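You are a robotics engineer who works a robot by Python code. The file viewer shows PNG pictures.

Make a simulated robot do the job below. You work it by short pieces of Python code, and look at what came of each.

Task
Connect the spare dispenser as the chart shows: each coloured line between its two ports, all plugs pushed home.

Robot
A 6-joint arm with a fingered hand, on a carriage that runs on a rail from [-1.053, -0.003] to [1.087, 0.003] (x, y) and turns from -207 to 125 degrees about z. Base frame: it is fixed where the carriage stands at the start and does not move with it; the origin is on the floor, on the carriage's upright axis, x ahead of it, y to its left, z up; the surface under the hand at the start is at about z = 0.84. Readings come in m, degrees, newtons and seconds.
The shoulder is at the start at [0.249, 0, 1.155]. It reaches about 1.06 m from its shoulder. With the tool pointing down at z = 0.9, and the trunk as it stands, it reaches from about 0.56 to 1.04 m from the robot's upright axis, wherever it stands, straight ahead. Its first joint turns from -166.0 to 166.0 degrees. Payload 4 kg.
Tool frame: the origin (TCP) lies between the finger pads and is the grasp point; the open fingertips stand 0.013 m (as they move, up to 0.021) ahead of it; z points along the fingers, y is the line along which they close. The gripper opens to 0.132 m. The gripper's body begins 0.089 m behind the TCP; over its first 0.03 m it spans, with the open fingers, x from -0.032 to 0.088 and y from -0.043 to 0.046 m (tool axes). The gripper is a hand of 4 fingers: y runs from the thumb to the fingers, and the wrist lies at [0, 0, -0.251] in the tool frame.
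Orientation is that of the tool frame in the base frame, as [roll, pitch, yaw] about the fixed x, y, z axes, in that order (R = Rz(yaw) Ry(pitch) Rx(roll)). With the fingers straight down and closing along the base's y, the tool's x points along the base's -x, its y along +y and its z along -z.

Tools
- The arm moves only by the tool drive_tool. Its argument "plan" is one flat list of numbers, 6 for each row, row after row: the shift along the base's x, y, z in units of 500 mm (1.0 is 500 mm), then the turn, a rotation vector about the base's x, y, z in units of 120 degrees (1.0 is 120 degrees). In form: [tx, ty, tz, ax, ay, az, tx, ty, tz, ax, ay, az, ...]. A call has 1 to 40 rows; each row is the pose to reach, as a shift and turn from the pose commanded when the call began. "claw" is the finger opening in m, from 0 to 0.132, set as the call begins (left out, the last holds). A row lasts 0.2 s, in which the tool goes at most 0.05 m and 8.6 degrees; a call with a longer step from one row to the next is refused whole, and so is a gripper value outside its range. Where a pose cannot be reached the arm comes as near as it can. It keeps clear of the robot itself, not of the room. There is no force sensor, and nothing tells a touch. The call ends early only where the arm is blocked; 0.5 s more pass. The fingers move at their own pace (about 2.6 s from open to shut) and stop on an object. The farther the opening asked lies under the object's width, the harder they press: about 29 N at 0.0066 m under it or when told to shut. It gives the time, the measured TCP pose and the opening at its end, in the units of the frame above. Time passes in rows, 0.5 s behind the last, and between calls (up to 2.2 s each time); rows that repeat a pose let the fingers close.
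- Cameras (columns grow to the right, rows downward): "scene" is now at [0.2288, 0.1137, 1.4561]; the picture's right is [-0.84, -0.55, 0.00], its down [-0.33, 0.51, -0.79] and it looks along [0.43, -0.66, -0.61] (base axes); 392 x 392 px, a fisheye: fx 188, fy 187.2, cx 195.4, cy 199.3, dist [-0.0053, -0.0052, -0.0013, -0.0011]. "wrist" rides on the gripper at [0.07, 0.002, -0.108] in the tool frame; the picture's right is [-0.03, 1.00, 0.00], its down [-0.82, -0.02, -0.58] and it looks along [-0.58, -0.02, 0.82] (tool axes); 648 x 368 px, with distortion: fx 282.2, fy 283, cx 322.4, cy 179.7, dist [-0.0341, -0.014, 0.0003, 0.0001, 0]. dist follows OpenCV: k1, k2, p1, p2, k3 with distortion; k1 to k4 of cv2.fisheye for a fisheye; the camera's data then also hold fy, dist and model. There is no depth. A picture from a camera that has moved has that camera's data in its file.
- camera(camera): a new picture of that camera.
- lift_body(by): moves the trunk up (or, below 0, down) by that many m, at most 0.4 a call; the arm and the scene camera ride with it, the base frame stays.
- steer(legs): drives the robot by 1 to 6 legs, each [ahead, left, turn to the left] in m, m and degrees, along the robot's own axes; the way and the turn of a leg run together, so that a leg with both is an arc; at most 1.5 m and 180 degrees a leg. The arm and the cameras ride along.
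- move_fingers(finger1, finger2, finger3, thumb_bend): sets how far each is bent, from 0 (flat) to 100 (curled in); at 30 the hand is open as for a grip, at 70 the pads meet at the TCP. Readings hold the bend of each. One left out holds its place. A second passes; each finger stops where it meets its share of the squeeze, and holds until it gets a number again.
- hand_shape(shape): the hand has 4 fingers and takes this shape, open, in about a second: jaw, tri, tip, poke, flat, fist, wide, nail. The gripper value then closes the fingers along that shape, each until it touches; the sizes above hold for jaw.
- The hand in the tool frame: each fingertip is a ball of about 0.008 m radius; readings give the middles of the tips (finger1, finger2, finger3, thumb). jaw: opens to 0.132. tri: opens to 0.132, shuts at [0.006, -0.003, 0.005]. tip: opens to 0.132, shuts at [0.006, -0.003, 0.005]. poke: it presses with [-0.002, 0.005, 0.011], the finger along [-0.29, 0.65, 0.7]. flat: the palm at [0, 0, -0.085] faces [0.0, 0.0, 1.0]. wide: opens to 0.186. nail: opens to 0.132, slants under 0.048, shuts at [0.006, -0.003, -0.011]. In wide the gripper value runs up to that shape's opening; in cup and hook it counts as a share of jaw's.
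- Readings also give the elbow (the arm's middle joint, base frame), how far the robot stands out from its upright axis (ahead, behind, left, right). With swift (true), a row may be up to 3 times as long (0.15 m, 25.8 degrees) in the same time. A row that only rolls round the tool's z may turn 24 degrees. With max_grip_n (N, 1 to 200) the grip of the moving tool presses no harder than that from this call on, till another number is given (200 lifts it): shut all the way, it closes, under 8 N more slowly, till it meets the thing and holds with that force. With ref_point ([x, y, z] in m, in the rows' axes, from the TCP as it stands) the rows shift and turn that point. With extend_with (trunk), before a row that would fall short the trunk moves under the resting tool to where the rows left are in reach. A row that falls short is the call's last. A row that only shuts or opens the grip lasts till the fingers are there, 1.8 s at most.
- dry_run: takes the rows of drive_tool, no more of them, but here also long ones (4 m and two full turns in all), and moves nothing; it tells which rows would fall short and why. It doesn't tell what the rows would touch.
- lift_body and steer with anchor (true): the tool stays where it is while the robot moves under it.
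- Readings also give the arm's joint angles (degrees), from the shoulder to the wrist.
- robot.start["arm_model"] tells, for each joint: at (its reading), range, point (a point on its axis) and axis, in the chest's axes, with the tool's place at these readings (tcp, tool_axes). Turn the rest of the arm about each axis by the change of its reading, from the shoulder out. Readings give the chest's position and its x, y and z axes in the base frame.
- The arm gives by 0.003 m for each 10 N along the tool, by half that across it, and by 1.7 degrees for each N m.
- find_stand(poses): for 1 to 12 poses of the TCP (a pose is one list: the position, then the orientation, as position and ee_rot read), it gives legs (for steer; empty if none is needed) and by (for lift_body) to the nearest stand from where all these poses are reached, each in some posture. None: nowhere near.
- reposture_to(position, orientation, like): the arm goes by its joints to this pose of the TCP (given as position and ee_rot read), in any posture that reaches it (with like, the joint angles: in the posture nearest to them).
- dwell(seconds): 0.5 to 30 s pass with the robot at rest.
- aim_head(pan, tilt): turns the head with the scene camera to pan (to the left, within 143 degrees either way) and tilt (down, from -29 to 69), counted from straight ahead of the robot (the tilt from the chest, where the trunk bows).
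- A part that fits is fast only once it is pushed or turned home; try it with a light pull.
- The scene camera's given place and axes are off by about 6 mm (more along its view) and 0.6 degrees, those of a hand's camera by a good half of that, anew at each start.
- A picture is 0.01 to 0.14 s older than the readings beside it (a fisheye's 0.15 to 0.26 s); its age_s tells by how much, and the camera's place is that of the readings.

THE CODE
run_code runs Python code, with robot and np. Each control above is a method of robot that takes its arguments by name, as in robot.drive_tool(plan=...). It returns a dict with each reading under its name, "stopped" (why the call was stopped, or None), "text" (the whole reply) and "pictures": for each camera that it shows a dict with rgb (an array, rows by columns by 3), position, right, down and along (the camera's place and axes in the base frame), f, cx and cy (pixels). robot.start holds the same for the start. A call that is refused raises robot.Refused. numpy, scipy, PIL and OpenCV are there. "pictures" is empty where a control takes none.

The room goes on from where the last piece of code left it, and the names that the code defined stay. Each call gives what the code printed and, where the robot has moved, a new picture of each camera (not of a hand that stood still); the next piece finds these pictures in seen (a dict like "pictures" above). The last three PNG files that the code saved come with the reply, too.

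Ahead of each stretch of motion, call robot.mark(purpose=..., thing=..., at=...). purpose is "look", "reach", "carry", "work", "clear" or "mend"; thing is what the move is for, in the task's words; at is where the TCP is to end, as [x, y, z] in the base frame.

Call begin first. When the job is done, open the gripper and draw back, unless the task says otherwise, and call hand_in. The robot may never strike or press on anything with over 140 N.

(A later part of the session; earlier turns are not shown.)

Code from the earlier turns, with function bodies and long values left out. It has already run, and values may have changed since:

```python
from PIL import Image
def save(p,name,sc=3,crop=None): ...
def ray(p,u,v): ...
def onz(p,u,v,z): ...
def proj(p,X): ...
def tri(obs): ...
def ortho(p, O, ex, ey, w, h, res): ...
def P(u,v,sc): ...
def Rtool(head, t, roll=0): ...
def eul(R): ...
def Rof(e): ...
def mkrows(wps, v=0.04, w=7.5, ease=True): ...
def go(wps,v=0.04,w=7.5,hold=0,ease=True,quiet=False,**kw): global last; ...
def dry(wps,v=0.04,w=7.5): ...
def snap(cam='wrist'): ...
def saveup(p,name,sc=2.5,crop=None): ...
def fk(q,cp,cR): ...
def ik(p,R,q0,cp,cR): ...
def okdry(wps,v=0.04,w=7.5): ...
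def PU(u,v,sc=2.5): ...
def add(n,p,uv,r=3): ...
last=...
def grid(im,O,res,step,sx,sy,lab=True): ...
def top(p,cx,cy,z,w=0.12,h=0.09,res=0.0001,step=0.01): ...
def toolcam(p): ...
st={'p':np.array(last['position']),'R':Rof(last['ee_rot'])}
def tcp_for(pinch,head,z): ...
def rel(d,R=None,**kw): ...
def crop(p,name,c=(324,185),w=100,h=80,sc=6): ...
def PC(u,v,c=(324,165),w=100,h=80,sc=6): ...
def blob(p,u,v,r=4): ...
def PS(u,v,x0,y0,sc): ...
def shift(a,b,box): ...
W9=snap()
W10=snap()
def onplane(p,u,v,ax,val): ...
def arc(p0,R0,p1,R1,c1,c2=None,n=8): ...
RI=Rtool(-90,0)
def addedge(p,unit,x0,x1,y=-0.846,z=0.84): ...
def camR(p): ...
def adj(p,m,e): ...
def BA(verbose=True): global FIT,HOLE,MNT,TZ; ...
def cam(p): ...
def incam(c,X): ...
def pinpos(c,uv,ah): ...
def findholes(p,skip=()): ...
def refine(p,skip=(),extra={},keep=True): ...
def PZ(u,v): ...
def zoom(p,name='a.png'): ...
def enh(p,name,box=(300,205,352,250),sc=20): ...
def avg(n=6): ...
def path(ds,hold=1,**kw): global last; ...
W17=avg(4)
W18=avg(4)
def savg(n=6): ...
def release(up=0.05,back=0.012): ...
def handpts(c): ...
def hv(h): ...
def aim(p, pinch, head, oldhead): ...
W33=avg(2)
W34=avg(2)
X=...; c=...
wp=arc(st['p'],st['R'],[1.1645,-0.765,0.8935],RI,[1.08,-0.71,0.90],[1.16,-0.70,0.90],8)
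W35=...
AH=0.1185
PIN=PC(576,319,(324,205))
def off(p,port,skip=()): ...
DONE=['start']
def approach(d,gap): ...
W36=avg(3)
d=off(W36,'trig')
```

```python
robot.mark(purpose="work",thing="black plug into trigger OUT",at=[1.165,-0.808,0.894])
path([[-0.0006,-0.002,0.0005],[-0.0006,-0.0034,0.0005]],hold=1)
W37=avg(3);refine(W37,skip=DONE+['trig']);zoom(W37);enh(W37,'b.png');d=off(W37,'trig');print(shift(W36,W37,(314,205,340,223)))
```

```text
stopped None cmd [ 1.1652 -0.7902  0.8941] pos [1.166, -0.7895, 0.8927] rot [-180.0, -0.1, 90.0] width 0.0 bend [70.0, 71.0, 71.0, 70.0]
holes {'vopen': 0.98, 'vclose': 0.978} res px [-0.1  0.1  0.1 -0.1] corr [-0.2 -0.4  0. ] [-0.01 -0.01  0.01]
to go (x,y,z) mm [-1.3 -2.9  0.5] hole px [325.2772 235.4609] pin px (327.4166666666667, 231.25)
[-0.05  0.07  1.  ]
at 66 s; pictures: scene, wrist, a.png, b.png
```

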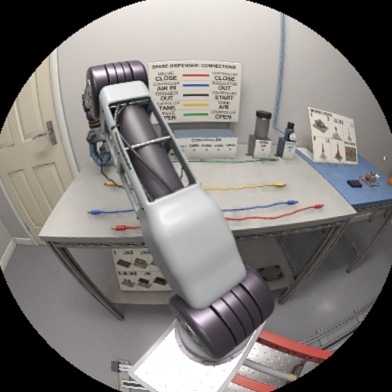

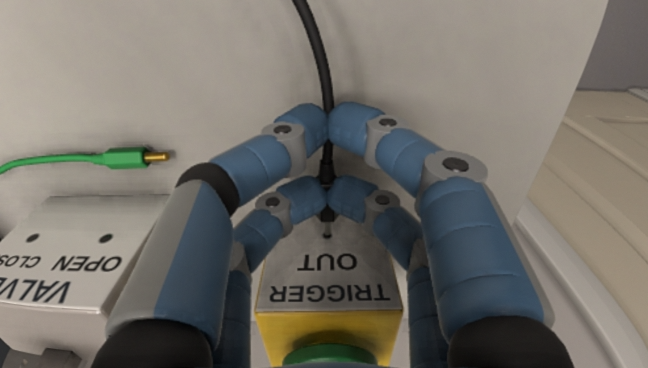

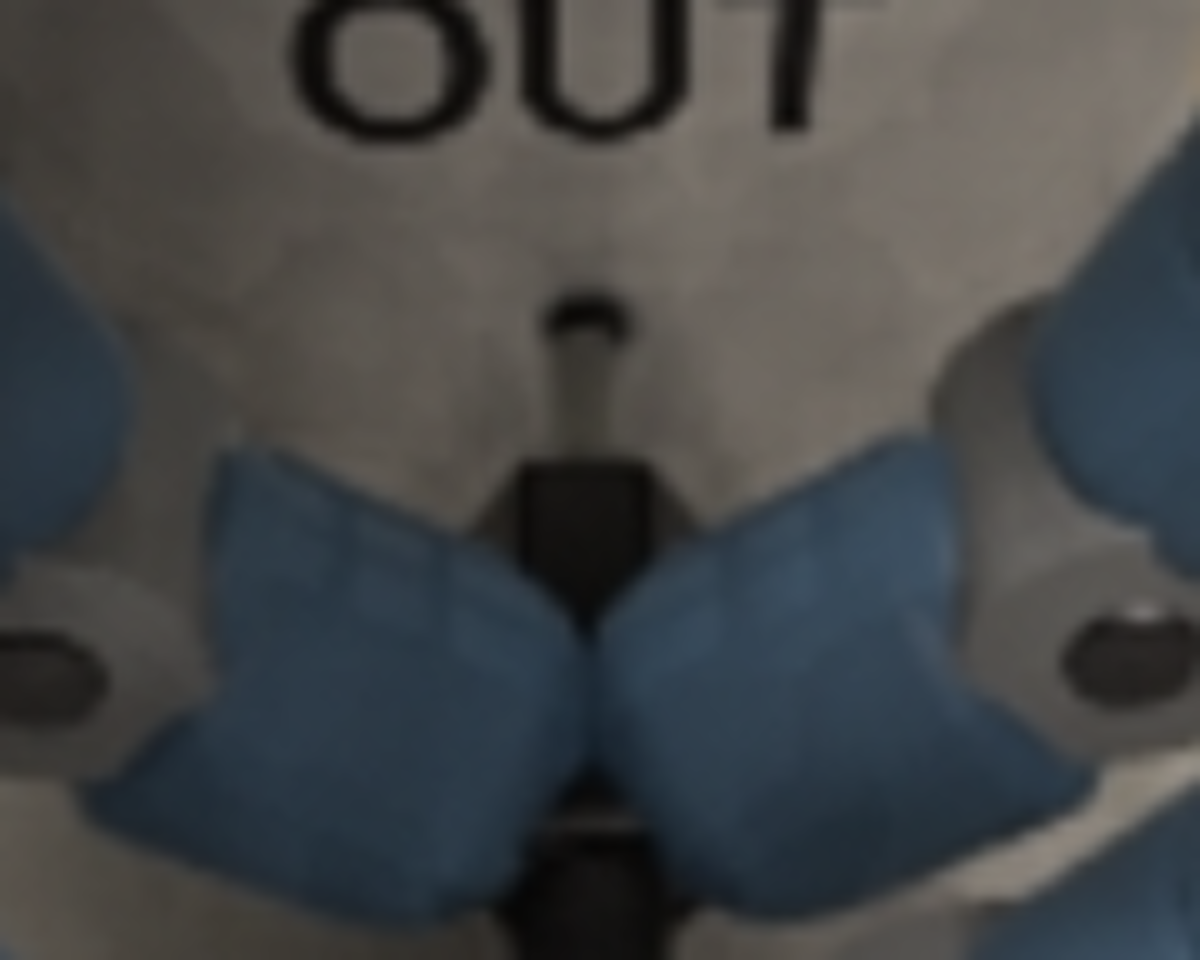

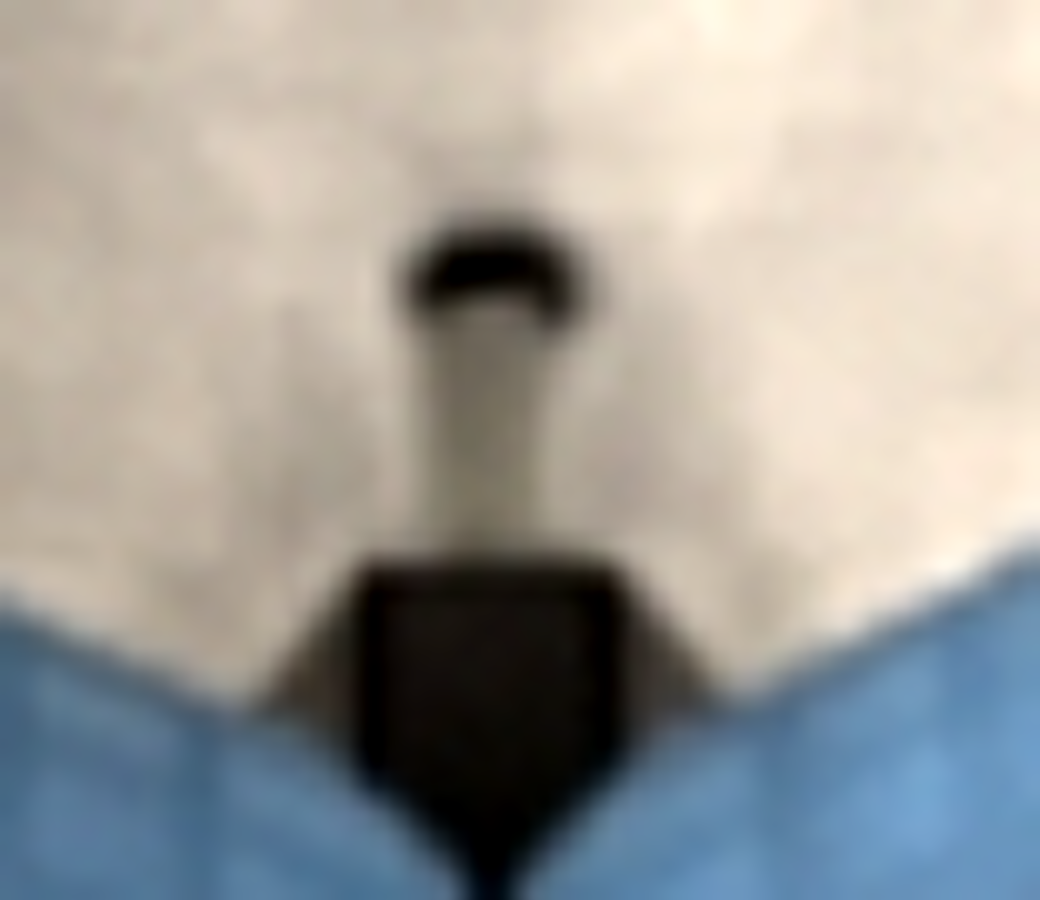

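```python
path([[-0.0003,-0.002,0.0003],[-0.0003,-0.0045,0.0003],[-0.0003,-0.007,0.0003]],hold=0)
W38=avg(3);refine(W38,skip=DONE+['trig']);zoom(W38);d=off(W38,'trig');print(shift(W37,W38,(314,205,340,223)))
```

```text
stopped None cmd [ 1.1649 -0.7972  0.8944] pos [1.1633, -0.798, 0.8936] rot [-180.0, -0.1, 90.0] width 0.0 bend [70.0, 71.0, 71.0, 70.0]
holes {'vopen': 0.982, 'vclose': 0.979} res px [ 0.   0.1  0.  -0.1] corr [ 0.4 -0.7  0.1] [-0.01 -0.02  0.01]
to go (x,y,z) mm [-0.3  3.6 -0.4] hole px [326.7523 226.2645] pin px (327.4166666666667, 231.25)
[0.13 0.35 0.99]
at 67 s; pictures: scene, wrist, a.png
```

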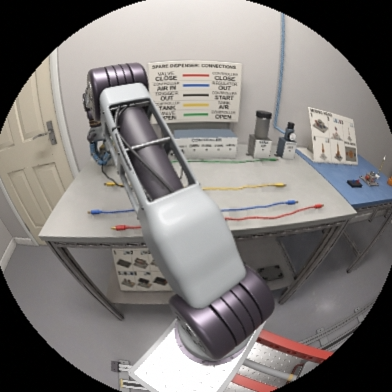

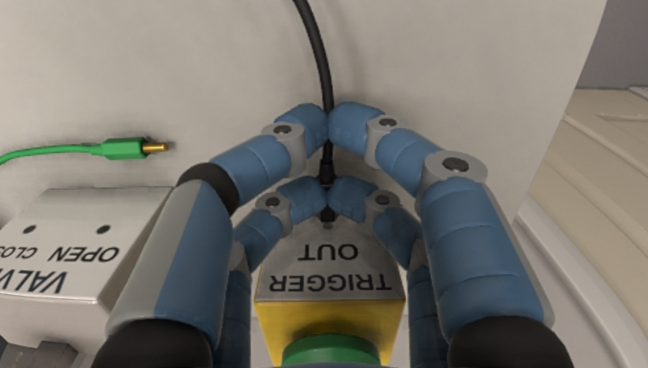

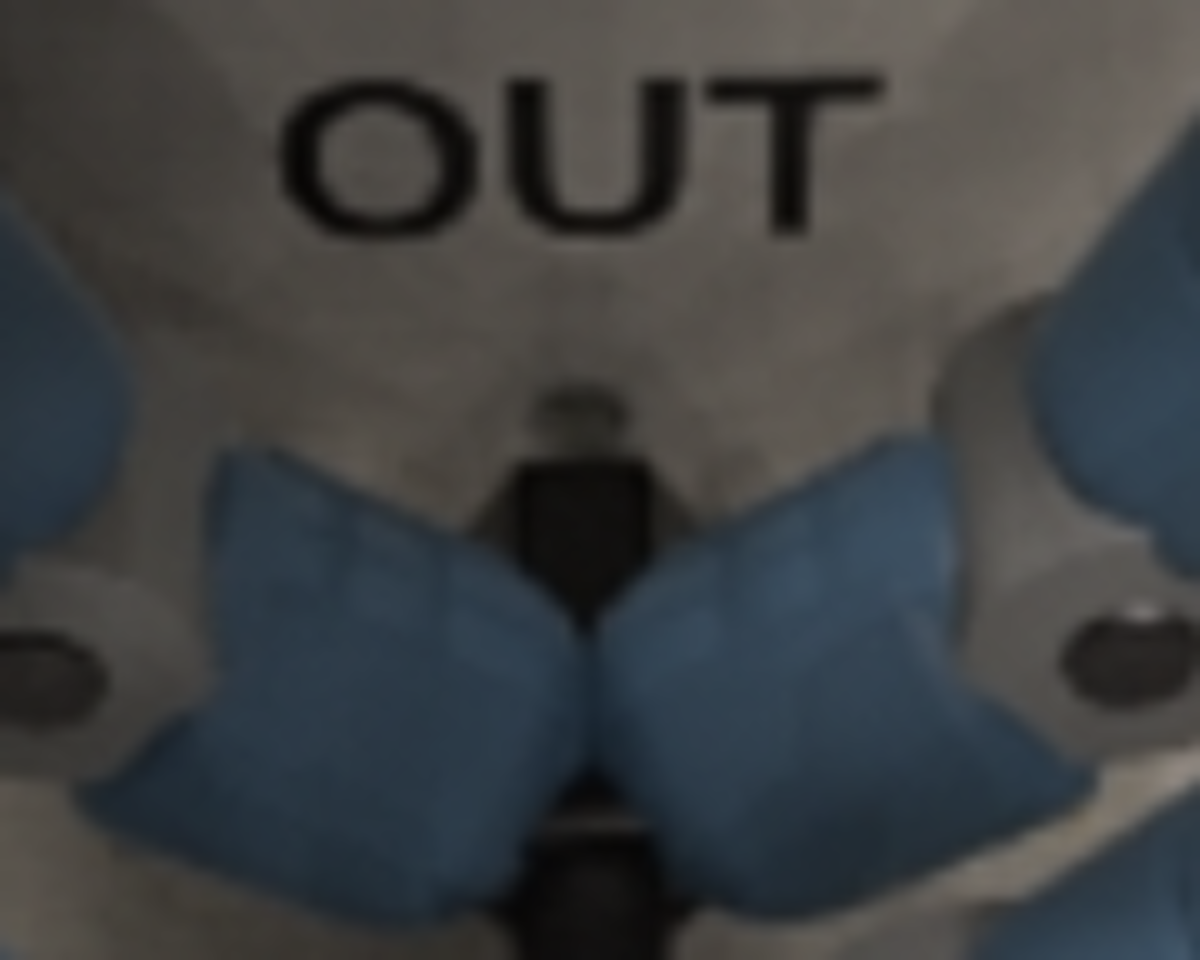

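```python
def home(port,rem,lab,over=0.005):
    D=rem+over;n=int(np.ceil(D/0.003))
    path([[0,-D*k/n,0] for k in range(1,n+1)],hold=1)
    A=avg(3);refine(A,skip=DONE+[port],keep=False);zoom(A,'a.png');off(A,port)
    print('cmd-cam y',st['p'][1]-cam(A)['position'][1])
    return A
def pull(port,A,lab,d=0.0075):
    path([[0,d*0.45,0],[0,d*0.8,0],[0,d,0]],hold=1)
    B=avg(3);refine(B,skip=DONE+[port],keep=False);zoom(B,'b.png');off(B,port)
    print('cmd-cam y',st['p'][1]-cam(B)['position'][1],'plug',shift(A,B,(312,208,342,226)),'label',shift(A,B,lab))
    return B
print('cmd-cam y',st['p'][1]-cam(W38)['position'][1])
LAB=(292,231,362,254)
W39=home('trig',0.0095,LAB);print(shift(W38,W39,(314,205,340,223)))
```

```text
cmd-cam y -0.06882283362867225
stopped None cmd [ 1.1649 -0.8117  0.8944] pos [1.1647, -0.8068, 0.8938] rot [-179.8, -0.5, 90.0] width 0.0 bend [70.0, 71.0, 71.0, 70.0]
holes {'vopen': 0.981, 'vclose': 0.977} res px [-0.   0.1  0.  -0.1] corr [-0.2  0.4 -0.3] [ 0.01 -0.01 -0.02]
to go (x,y,z) mm [-0.3 14.4  0.8] hole px [326.5595 213.5913] pin px (327.4166666666667, 231.25)
cmd-cam y -0.07251687507207882
[-0.45 -1.15  0.93]
at 69 s; pictures: scene, wrist, a.png
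```

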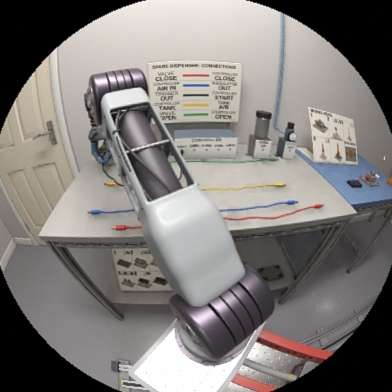

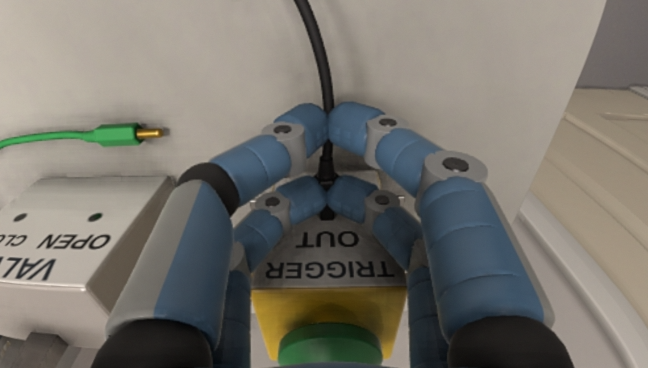

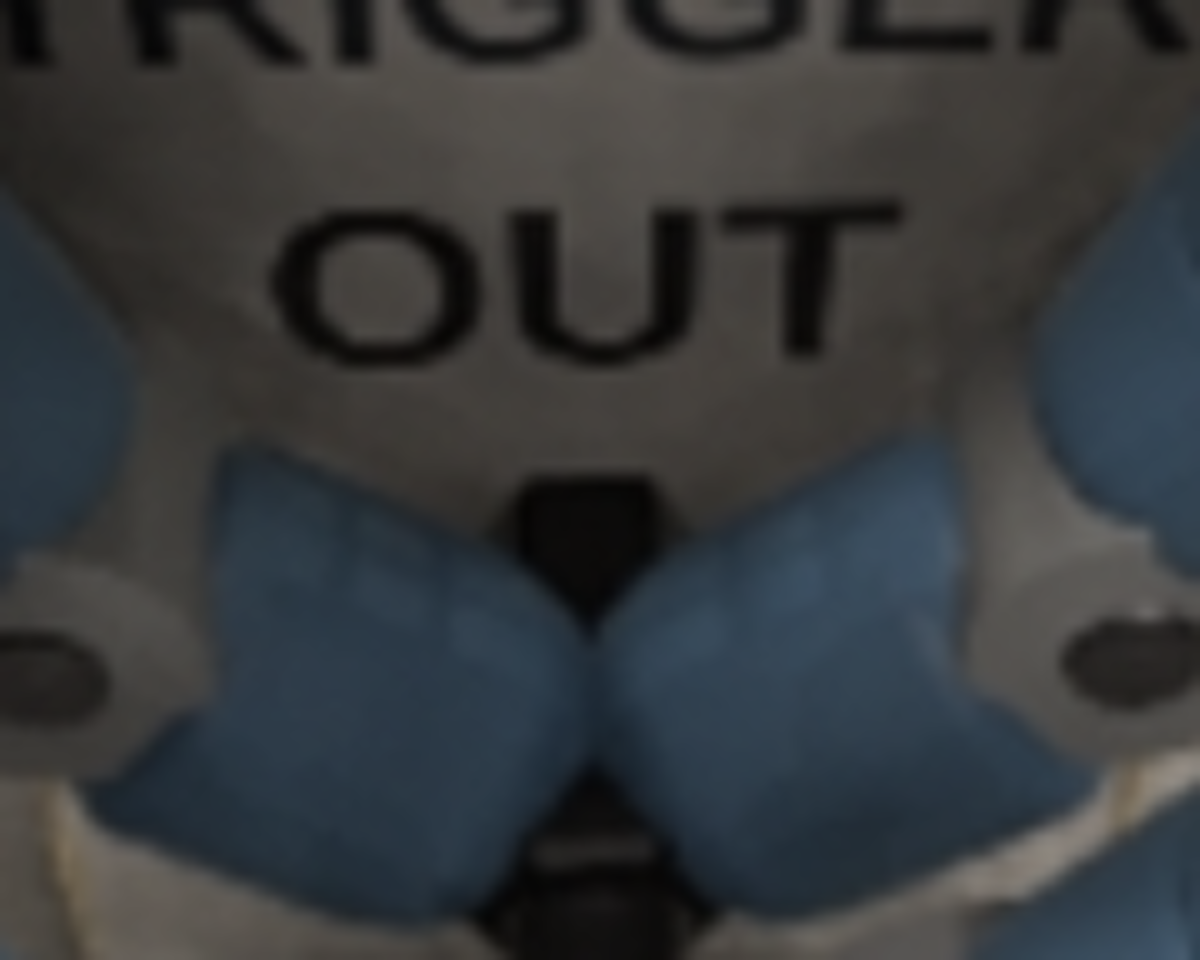

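```python
W40=pull('trig',W39,LAB,0.007)
```

```text
stopped None cmd [ 1.1649 -0.8047  0.8944] pos [1.164, -0.807, 0.8941] rot [-179.9, 0.0, 90.0] width 0.0 bend [70.0, 70.0, 71.0, 70.0]
holes {'vopen': 0.982, 'vclose': 0.976} res px [ 0.   0.1 -0.  -0.1] corr [ 0.6  0.3 -1.1] [ 0.02 -0.04 -0.01]
to go (x,y,z) mm [ 0.2 12.4 -0.9] hole px [327.4192 214.1647] pin px (327.4166666666667, 231.25)
cmd-cam y -0.06751753872979949 plug [1.   0.26 0.99] label [1.48 0.64 0.98]
at 70 s; pictures: scene, wrist, b.png
```

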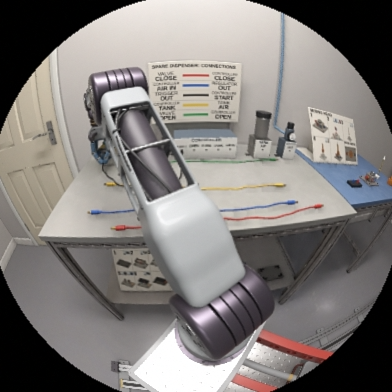

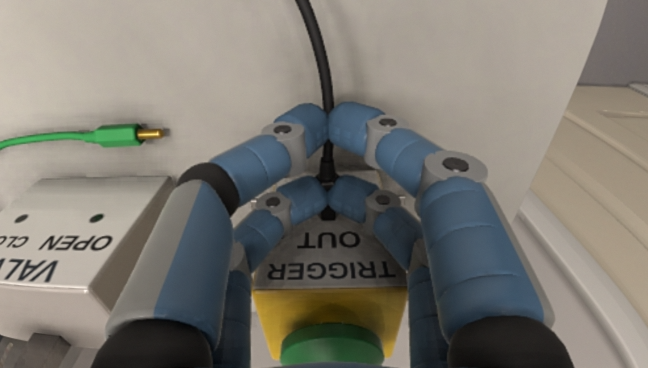

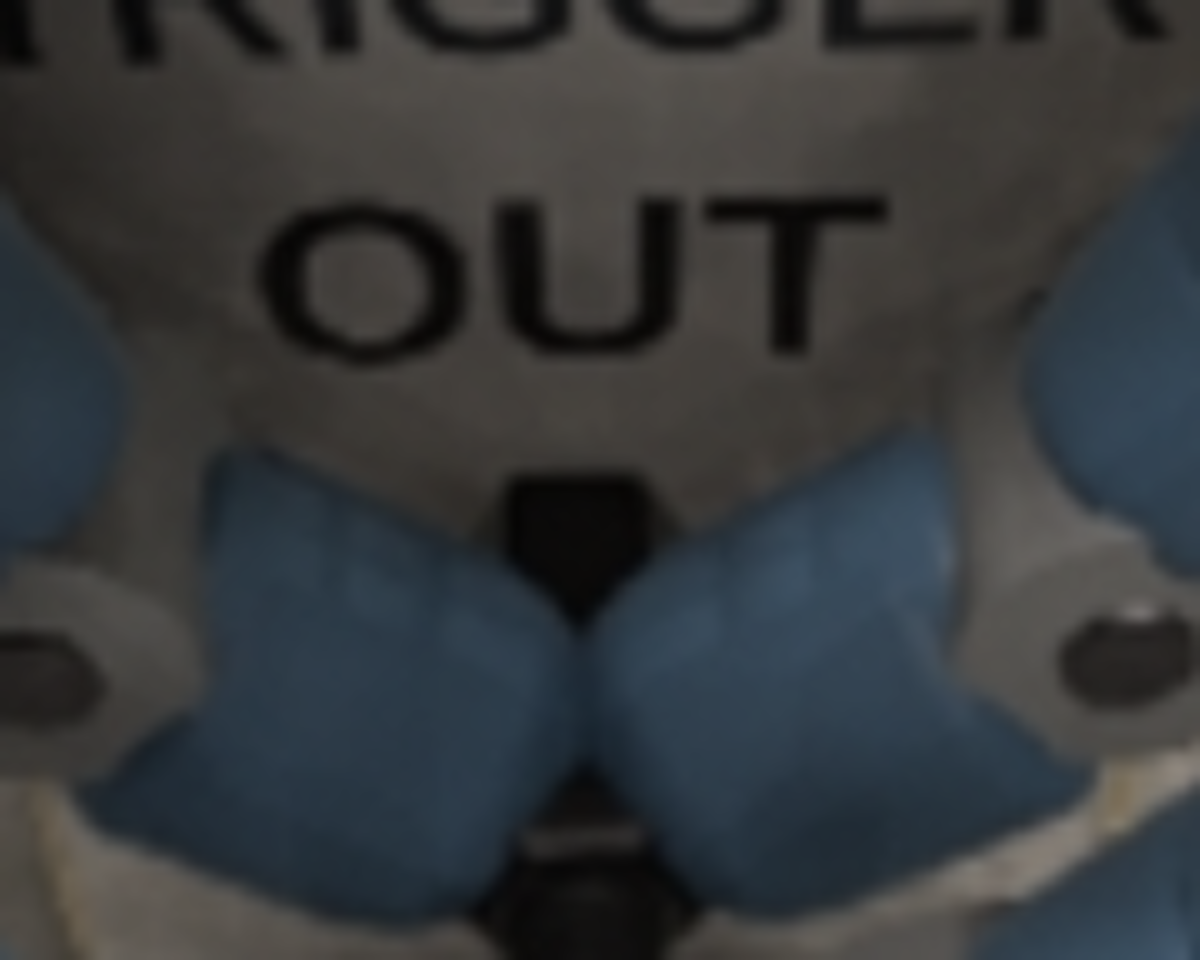

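```python
C=dict(W10);C['position']=np.array([0.07,0.002,-0.1075]);C['right']=np.array([-0.0250,0.9997,0.0012]);C['down']=np.array([-0.8160,-0.0197,-0.5777]);C['along']=np.array([-0.5775,-0.0154,0.8162])
for w,a,b in [(0.132,(255,465),(320,593)),(0.04,(343,488),(521,607)),(0.029,(373,493),(552,608)),(0.052,PU(0,0) and ((647-521)*2.5,(367-173)*2.5),((647-452)*2.5,(367-126)*2.5))]:
    print(w,onplane(C,*PU(*a),0,0.030),onplane(C,*PU(*b),0,0.027))
DONE.append('trig')
release()
W41=avg(2);saveup(W41,'b.png')
wp=arc(st['p'],st['R'],[1.015,-0.755,0.935],Rtool(0,0),[1.15,-0.75,0.97],[1.06,-0.745,0.96],8)
if okdry(wp):
    robot.mark(purpose="reach",thing="far plug of the green line",at=[1.016,-0.765,0.856])
    go(wp,claw=0.105)
    W42=avg(3);refine(W42,skip=DONE);saveup(W42,'a.png');print(last['fingertips'])
    Image.fromarray(top(cam(W42),1.03,-0.75,TZ+0.006,0.26,0.22,0.00025)).save('c.png')
```

```text
0.132 [ 0.03    0.0549 -0.0535] [ 0.027   0.0692 -0.0193]
0.04 [ 0.03    0.0483 -0.0493] [ 0.027   0.0427 -0.0139]
0.029 [ 0.03    0.0457 -0.0483] [ 0.027   0.0384 -0.0134]
0.052 [ 0.03    0.0509 -0.0499] [ 0.027   0.0469 -0.0156]
stopped None cmd [ 1.1649 -0.7927  0.9444] pos [1.1638, -0.7917, 0.9423] rot [-179.8, 0.0, 90.0] width 0.0267 bend [62.0, 62.0, 62.0, 62.0]
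rows 15 stopped None pos [1.0131, -0.7566, 0.9324] err mm [-1.9 -1.6 -2.6] rot err [ 0.1 -0.2 -0.1] width 0.1041 bend [39.0, 38.0, 38.0, 39.0] J [30.1, 26.4, 0.0, 81.2, 0.2, 72.4, -159.3]
holes {'vclose': 0.978} res px [-0. -0.] corr [-1.4 -1.1  0.3] [-0.03  0.03 -0.02]
[[0.0183, 0.0599, 0.0041], [-0.0174, 0.0602, 0.0055], [-0.0178, -0.0601, 0.0062], [0.0179, -0.0596, 0.0054]]
at 75 s; pictures: scene, wrist, b.png, a.png, c.png
```

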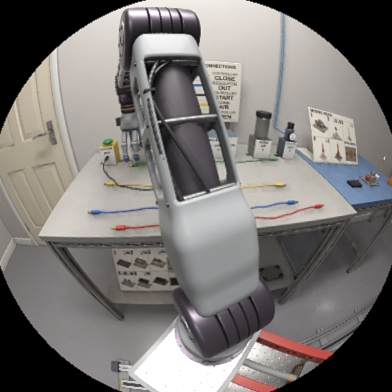

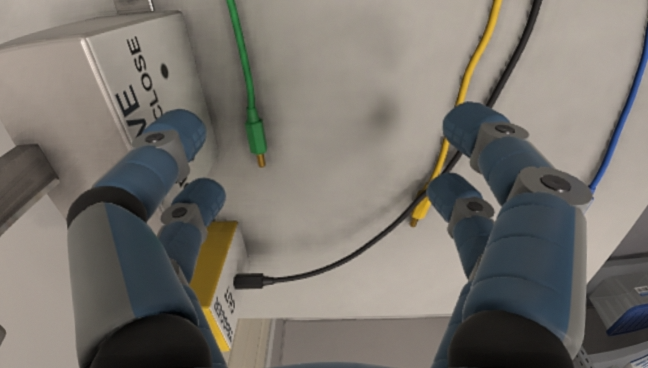

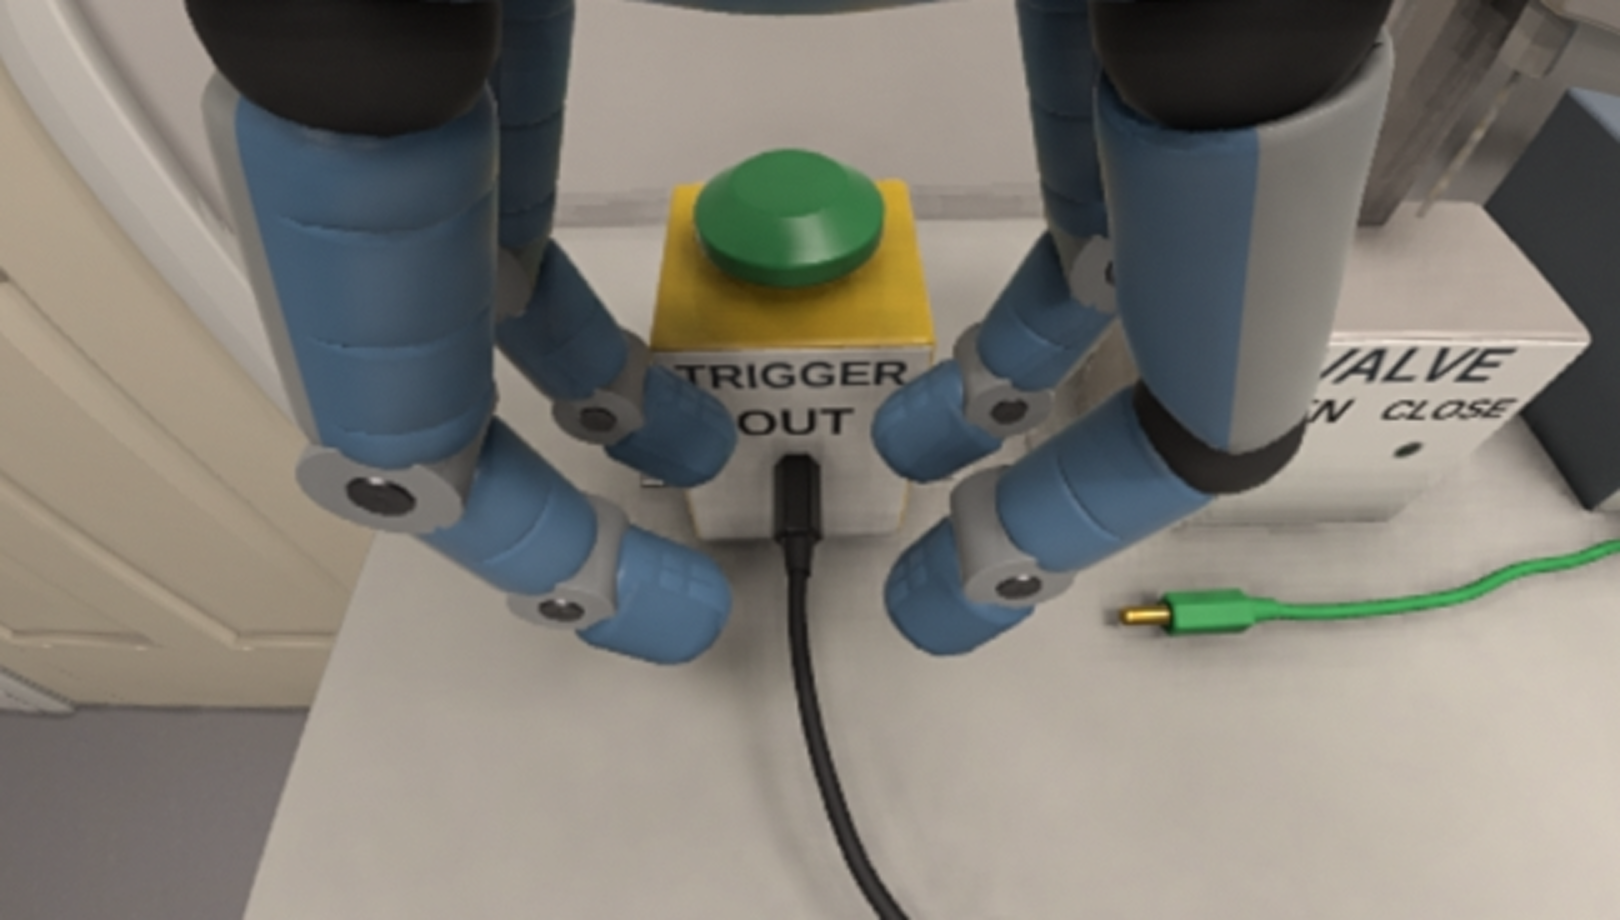

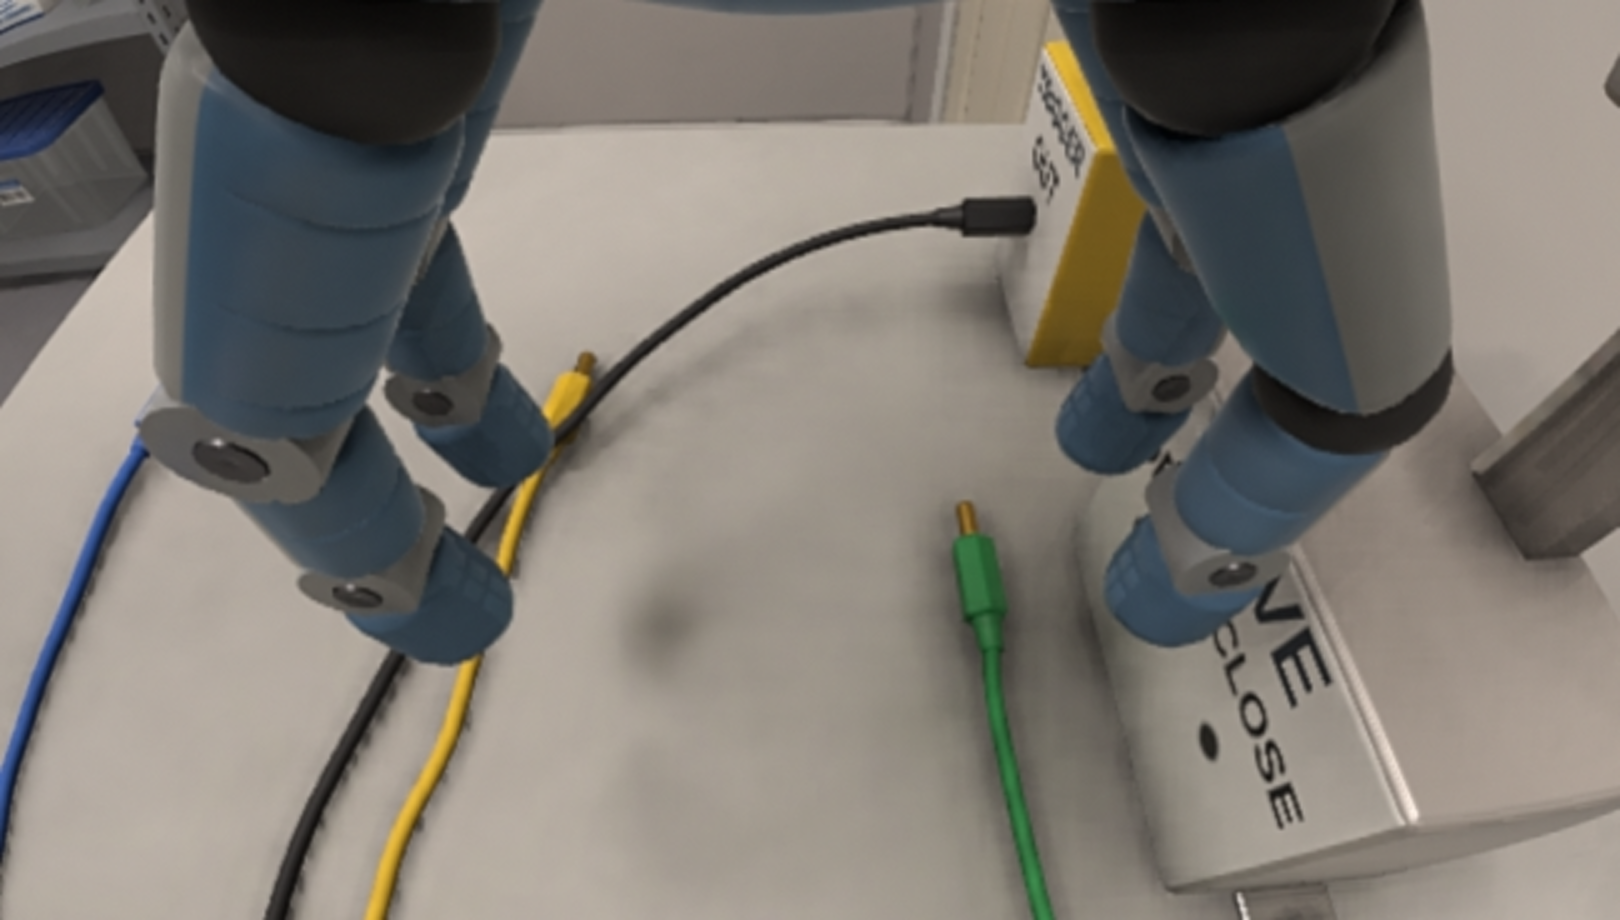

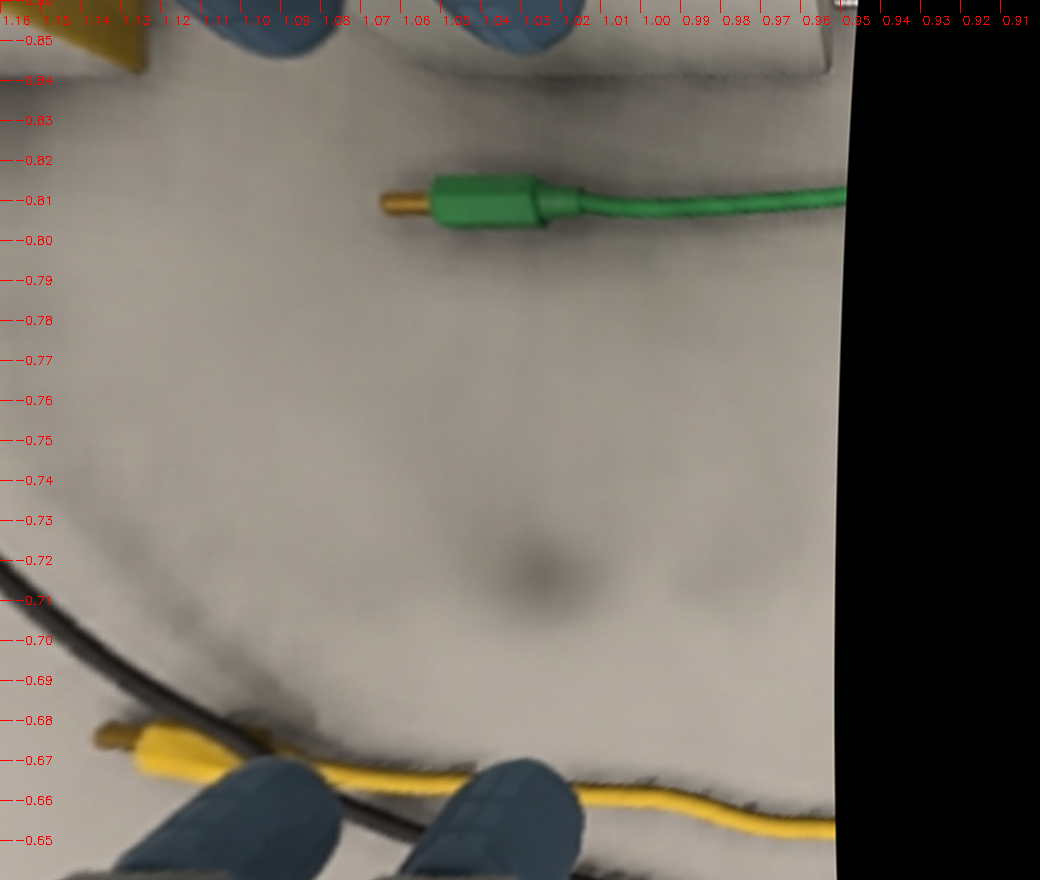

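```python
print(handpts(cam(W42)),st['p'])
tgt=aim(W42,[1.036,-0.7652,0.8512],1,0);print(tgt)
go([(np.r_[tgt[:2],0.90],Rtool(1,0)),(np.r_[tgt[:2],0.875],Rtool(1,0))],v=0.02,hold=1)
W43=avg(2);refine(W43,skip=DONE);saveup(W43,'a.png');print(handpts(cam(W43)))
```

```text
(array([ 1.0318, -0.7581,  0.9281]), array([ 0.9959, -0.7573,  0.928 ])) [ 1.015 -0.755  0.935]
[ 1.0192 -0.7624  0.8581]
rows 6 stopped None pos [1.0195, -0.7631, 0.8735] err mm [ 0.3 -0.7 -1.5] rot err [ 0.1 -0.1 -0.3] width 0.1041 bend [39.0, 38.0, 38.0, 39.0] J [29.8, 29.7, 0.0, 85.1, 0.1, 65.3, -159.7]
holes {'vclose': 0.981} res px [-0. -0.] corr [-1.6 -1.2  0.4] [-0.02  0.02 -0.02]
(array([ 1.0369, -0.7643,  0.8685]), array([ 1.001 , -0.7639,  0.8685]))
at 76 s; pictures: scene, wrist, a.png
```

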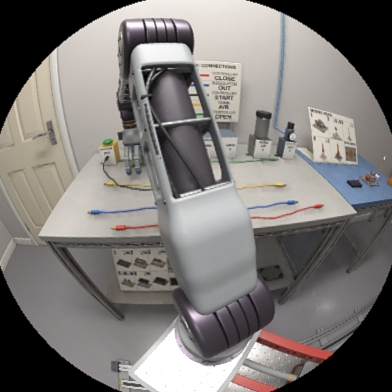

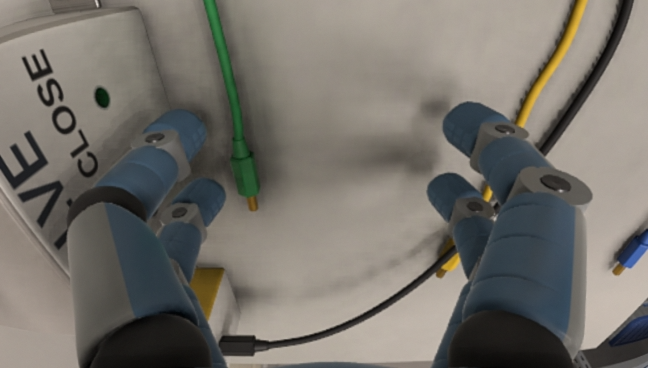

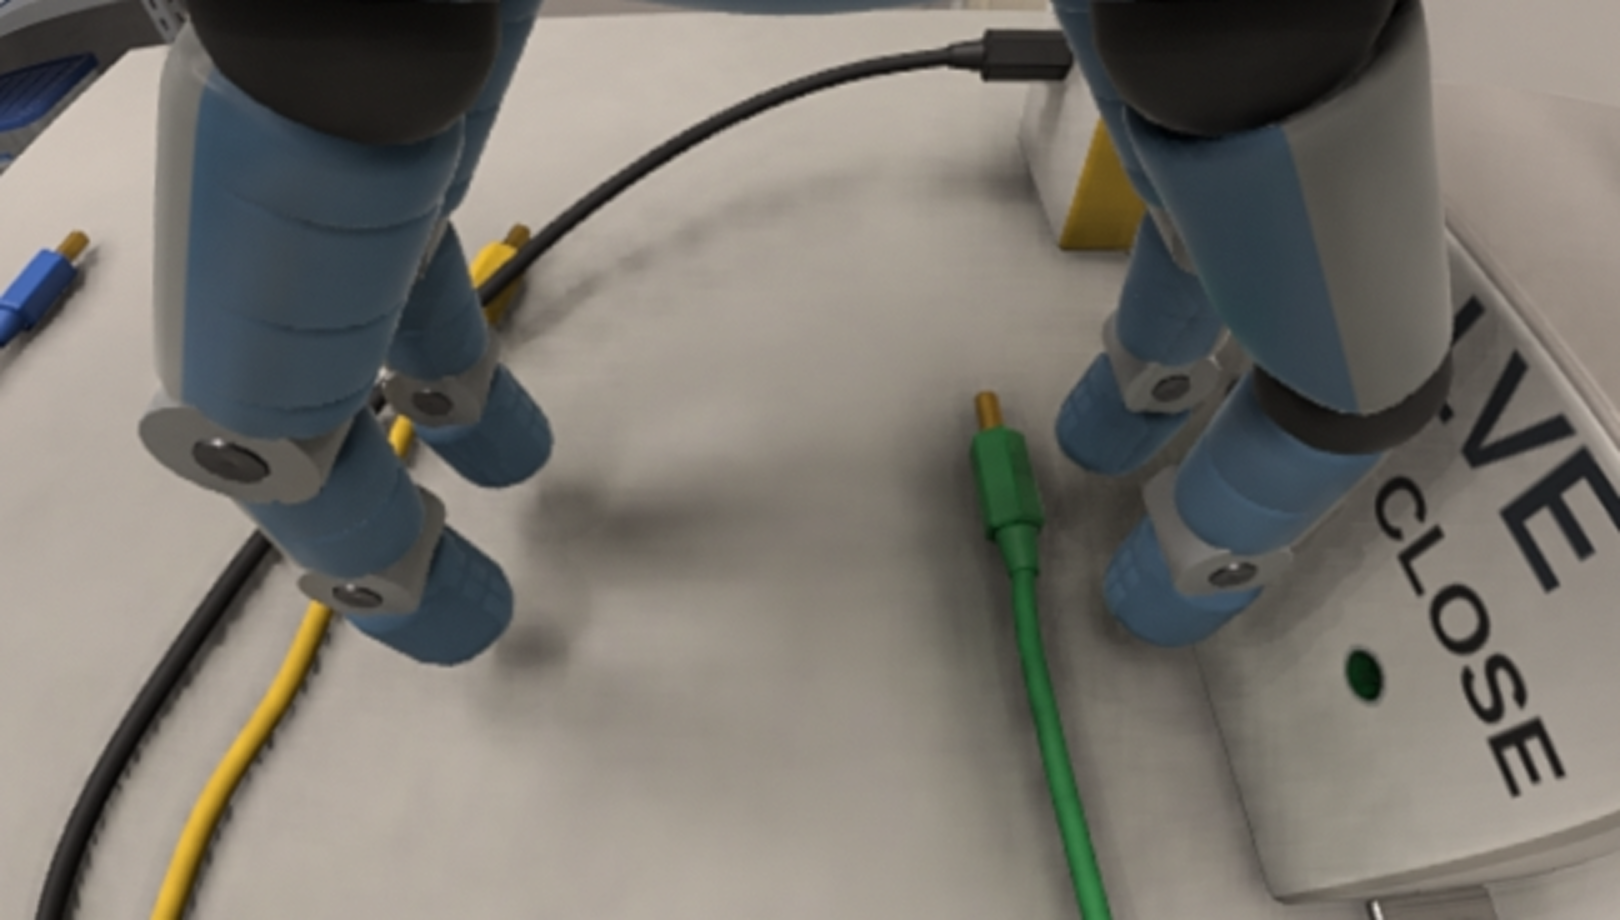

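```python
rel([-0.001,-0.001,-0.0178],v=0.008)
robot.mark(purpose="work",thing="draw the green plug out from the valve",at=[float(a) for a in st['p']])
rel([0,0,0],hold=7,claw=0.03)
snap();W44=avg(2);refine(W44,skip=DONE);crop(W44,'a.png',(324,165),120,110,4.5);print(handpts(cam(W44)),last['fingertips'])
Image.fromarray(top(cam(W44),1.03,-0.775,TZ+0.006,0.12,0.09,0.0001)).save('c.png')
```

```text
rows 4 stopped None pos [1.0185, -0.7624, 0.8564] err mm [ 0.3  1.  -0.8] rot err [ 0.1 -0.1 -0.3] width 0.1041 bend [39.0, 38.0, 38.0, 39.0] J [29.9, 30.6, 0.0, 86.6, 0.1, 62.9, -159.8]
rows 8 stopped None pos [1.0184, -0.7623, 0.8567] err mm [ 0.2  1.1 -0.5] rot err [ 0.1 -0.1 -0.3] width 0.0296 bend [61.0, 61.0, 61.0, 61.0] J [29.9, 30.5, 0.0, 86.6, 0.1, 63.0, -159.8]
holes {'vclose': 0.954} res px [-0. -0.] corr [-2.6 -1.7  0.7] [-0.02  0.02 -0.03]
(array([ 1.0356, -0.7635,  0.8519]), array([ 0.9997, -0.7632,  0.8519])) [[0.0177, 0.0227, 0.0049], [-0.018, 0.0229, 0.0054], [-0.0185, -0.0231, 0.0058], [0.0183, -0.0233, 0.0055]]
at 81 s; pictures: scene, wrist, a.png, c.png
```

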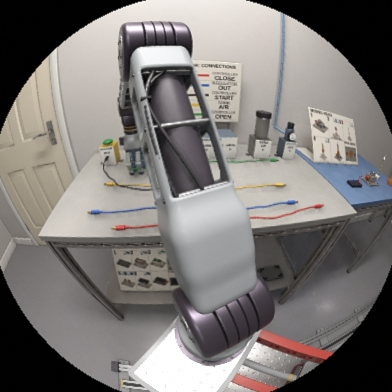

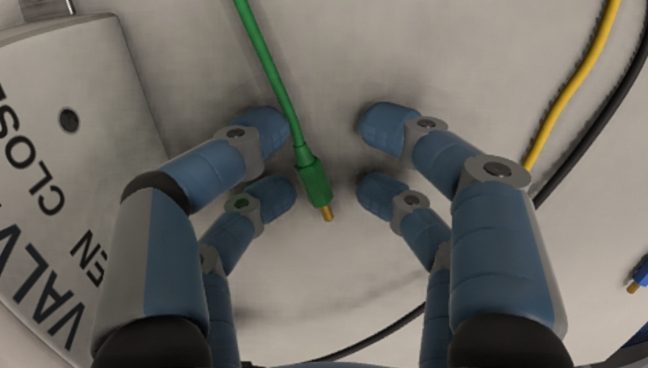

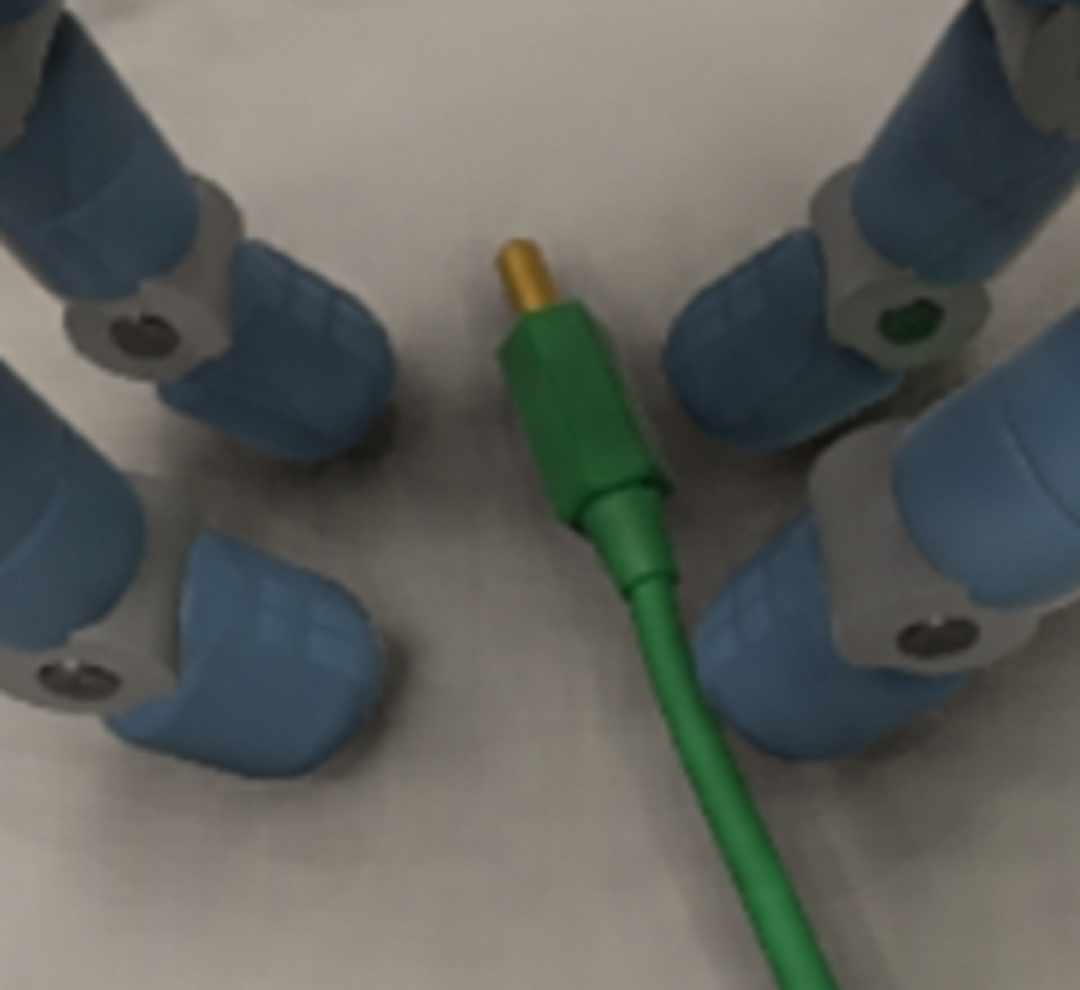

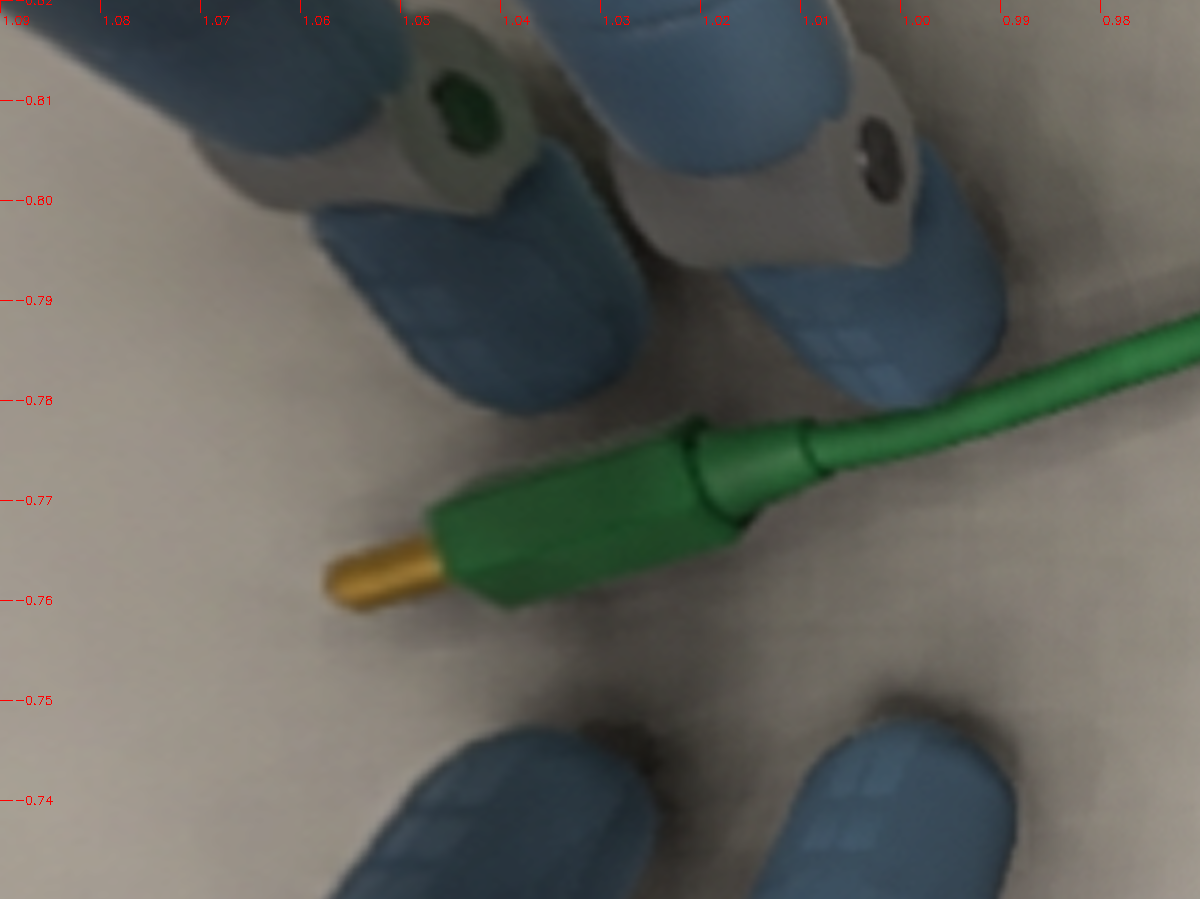

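```python
robot.mark(purpose="reach",thing="far plug of the green line",at=[1.009,-0.769,0.853])
tgt=aim(W44,[1.0262,-0.7675,0.852],9,1);print(tgt)
go([(tgt+[0,0,0.0005],Rtool(9,0)),(np.r_[tgt[:2],0.8522],Rtool(9,0))],v=0.006,hold=0)
W45=avg(2);refine(W45,skip=DONE);crop(W45,'a.png',(324,165));print(handpts(cam(W45)),last['fingertips'])
Image.fromarray(top(cam(W45),1.03,-0.775,TZ+0.006,0.12,0.09,0.0001)).save('c.png')
```

```text
[ 1.009  -0.7699  0.8573]
rows 5 stopped None pos [1.0083, -0.769, 0.8551] err mm [-0.7  0.9  2.9] rot err [ 0.1 -0.2 -0.2] width 0.0301 bend [61.0, 61.0, 61.0, 61.0] J [31.0, 31.0, 0.0, 86.0, 0.2, 63.1, -169.1]
holes {'vclose': 0.961} res px [-0. -0.] corr [-2.8 -1.1 -0.1] [-0.01  0.02 -0.02]
(array([ 1.0255, -0.7682,  0.8507]), array([ 0.9899, -0.773 ,  0.8507])) [[0.0177, 0.0227, 0.0049], [-0.0183, 0.0235, 0.0056], [-0.0179, -0.0225, 0.0052], [0.0183, -0.0233, 0.0055]]
at 82 s; pictures: scene, wrist, a.png, c.png
```

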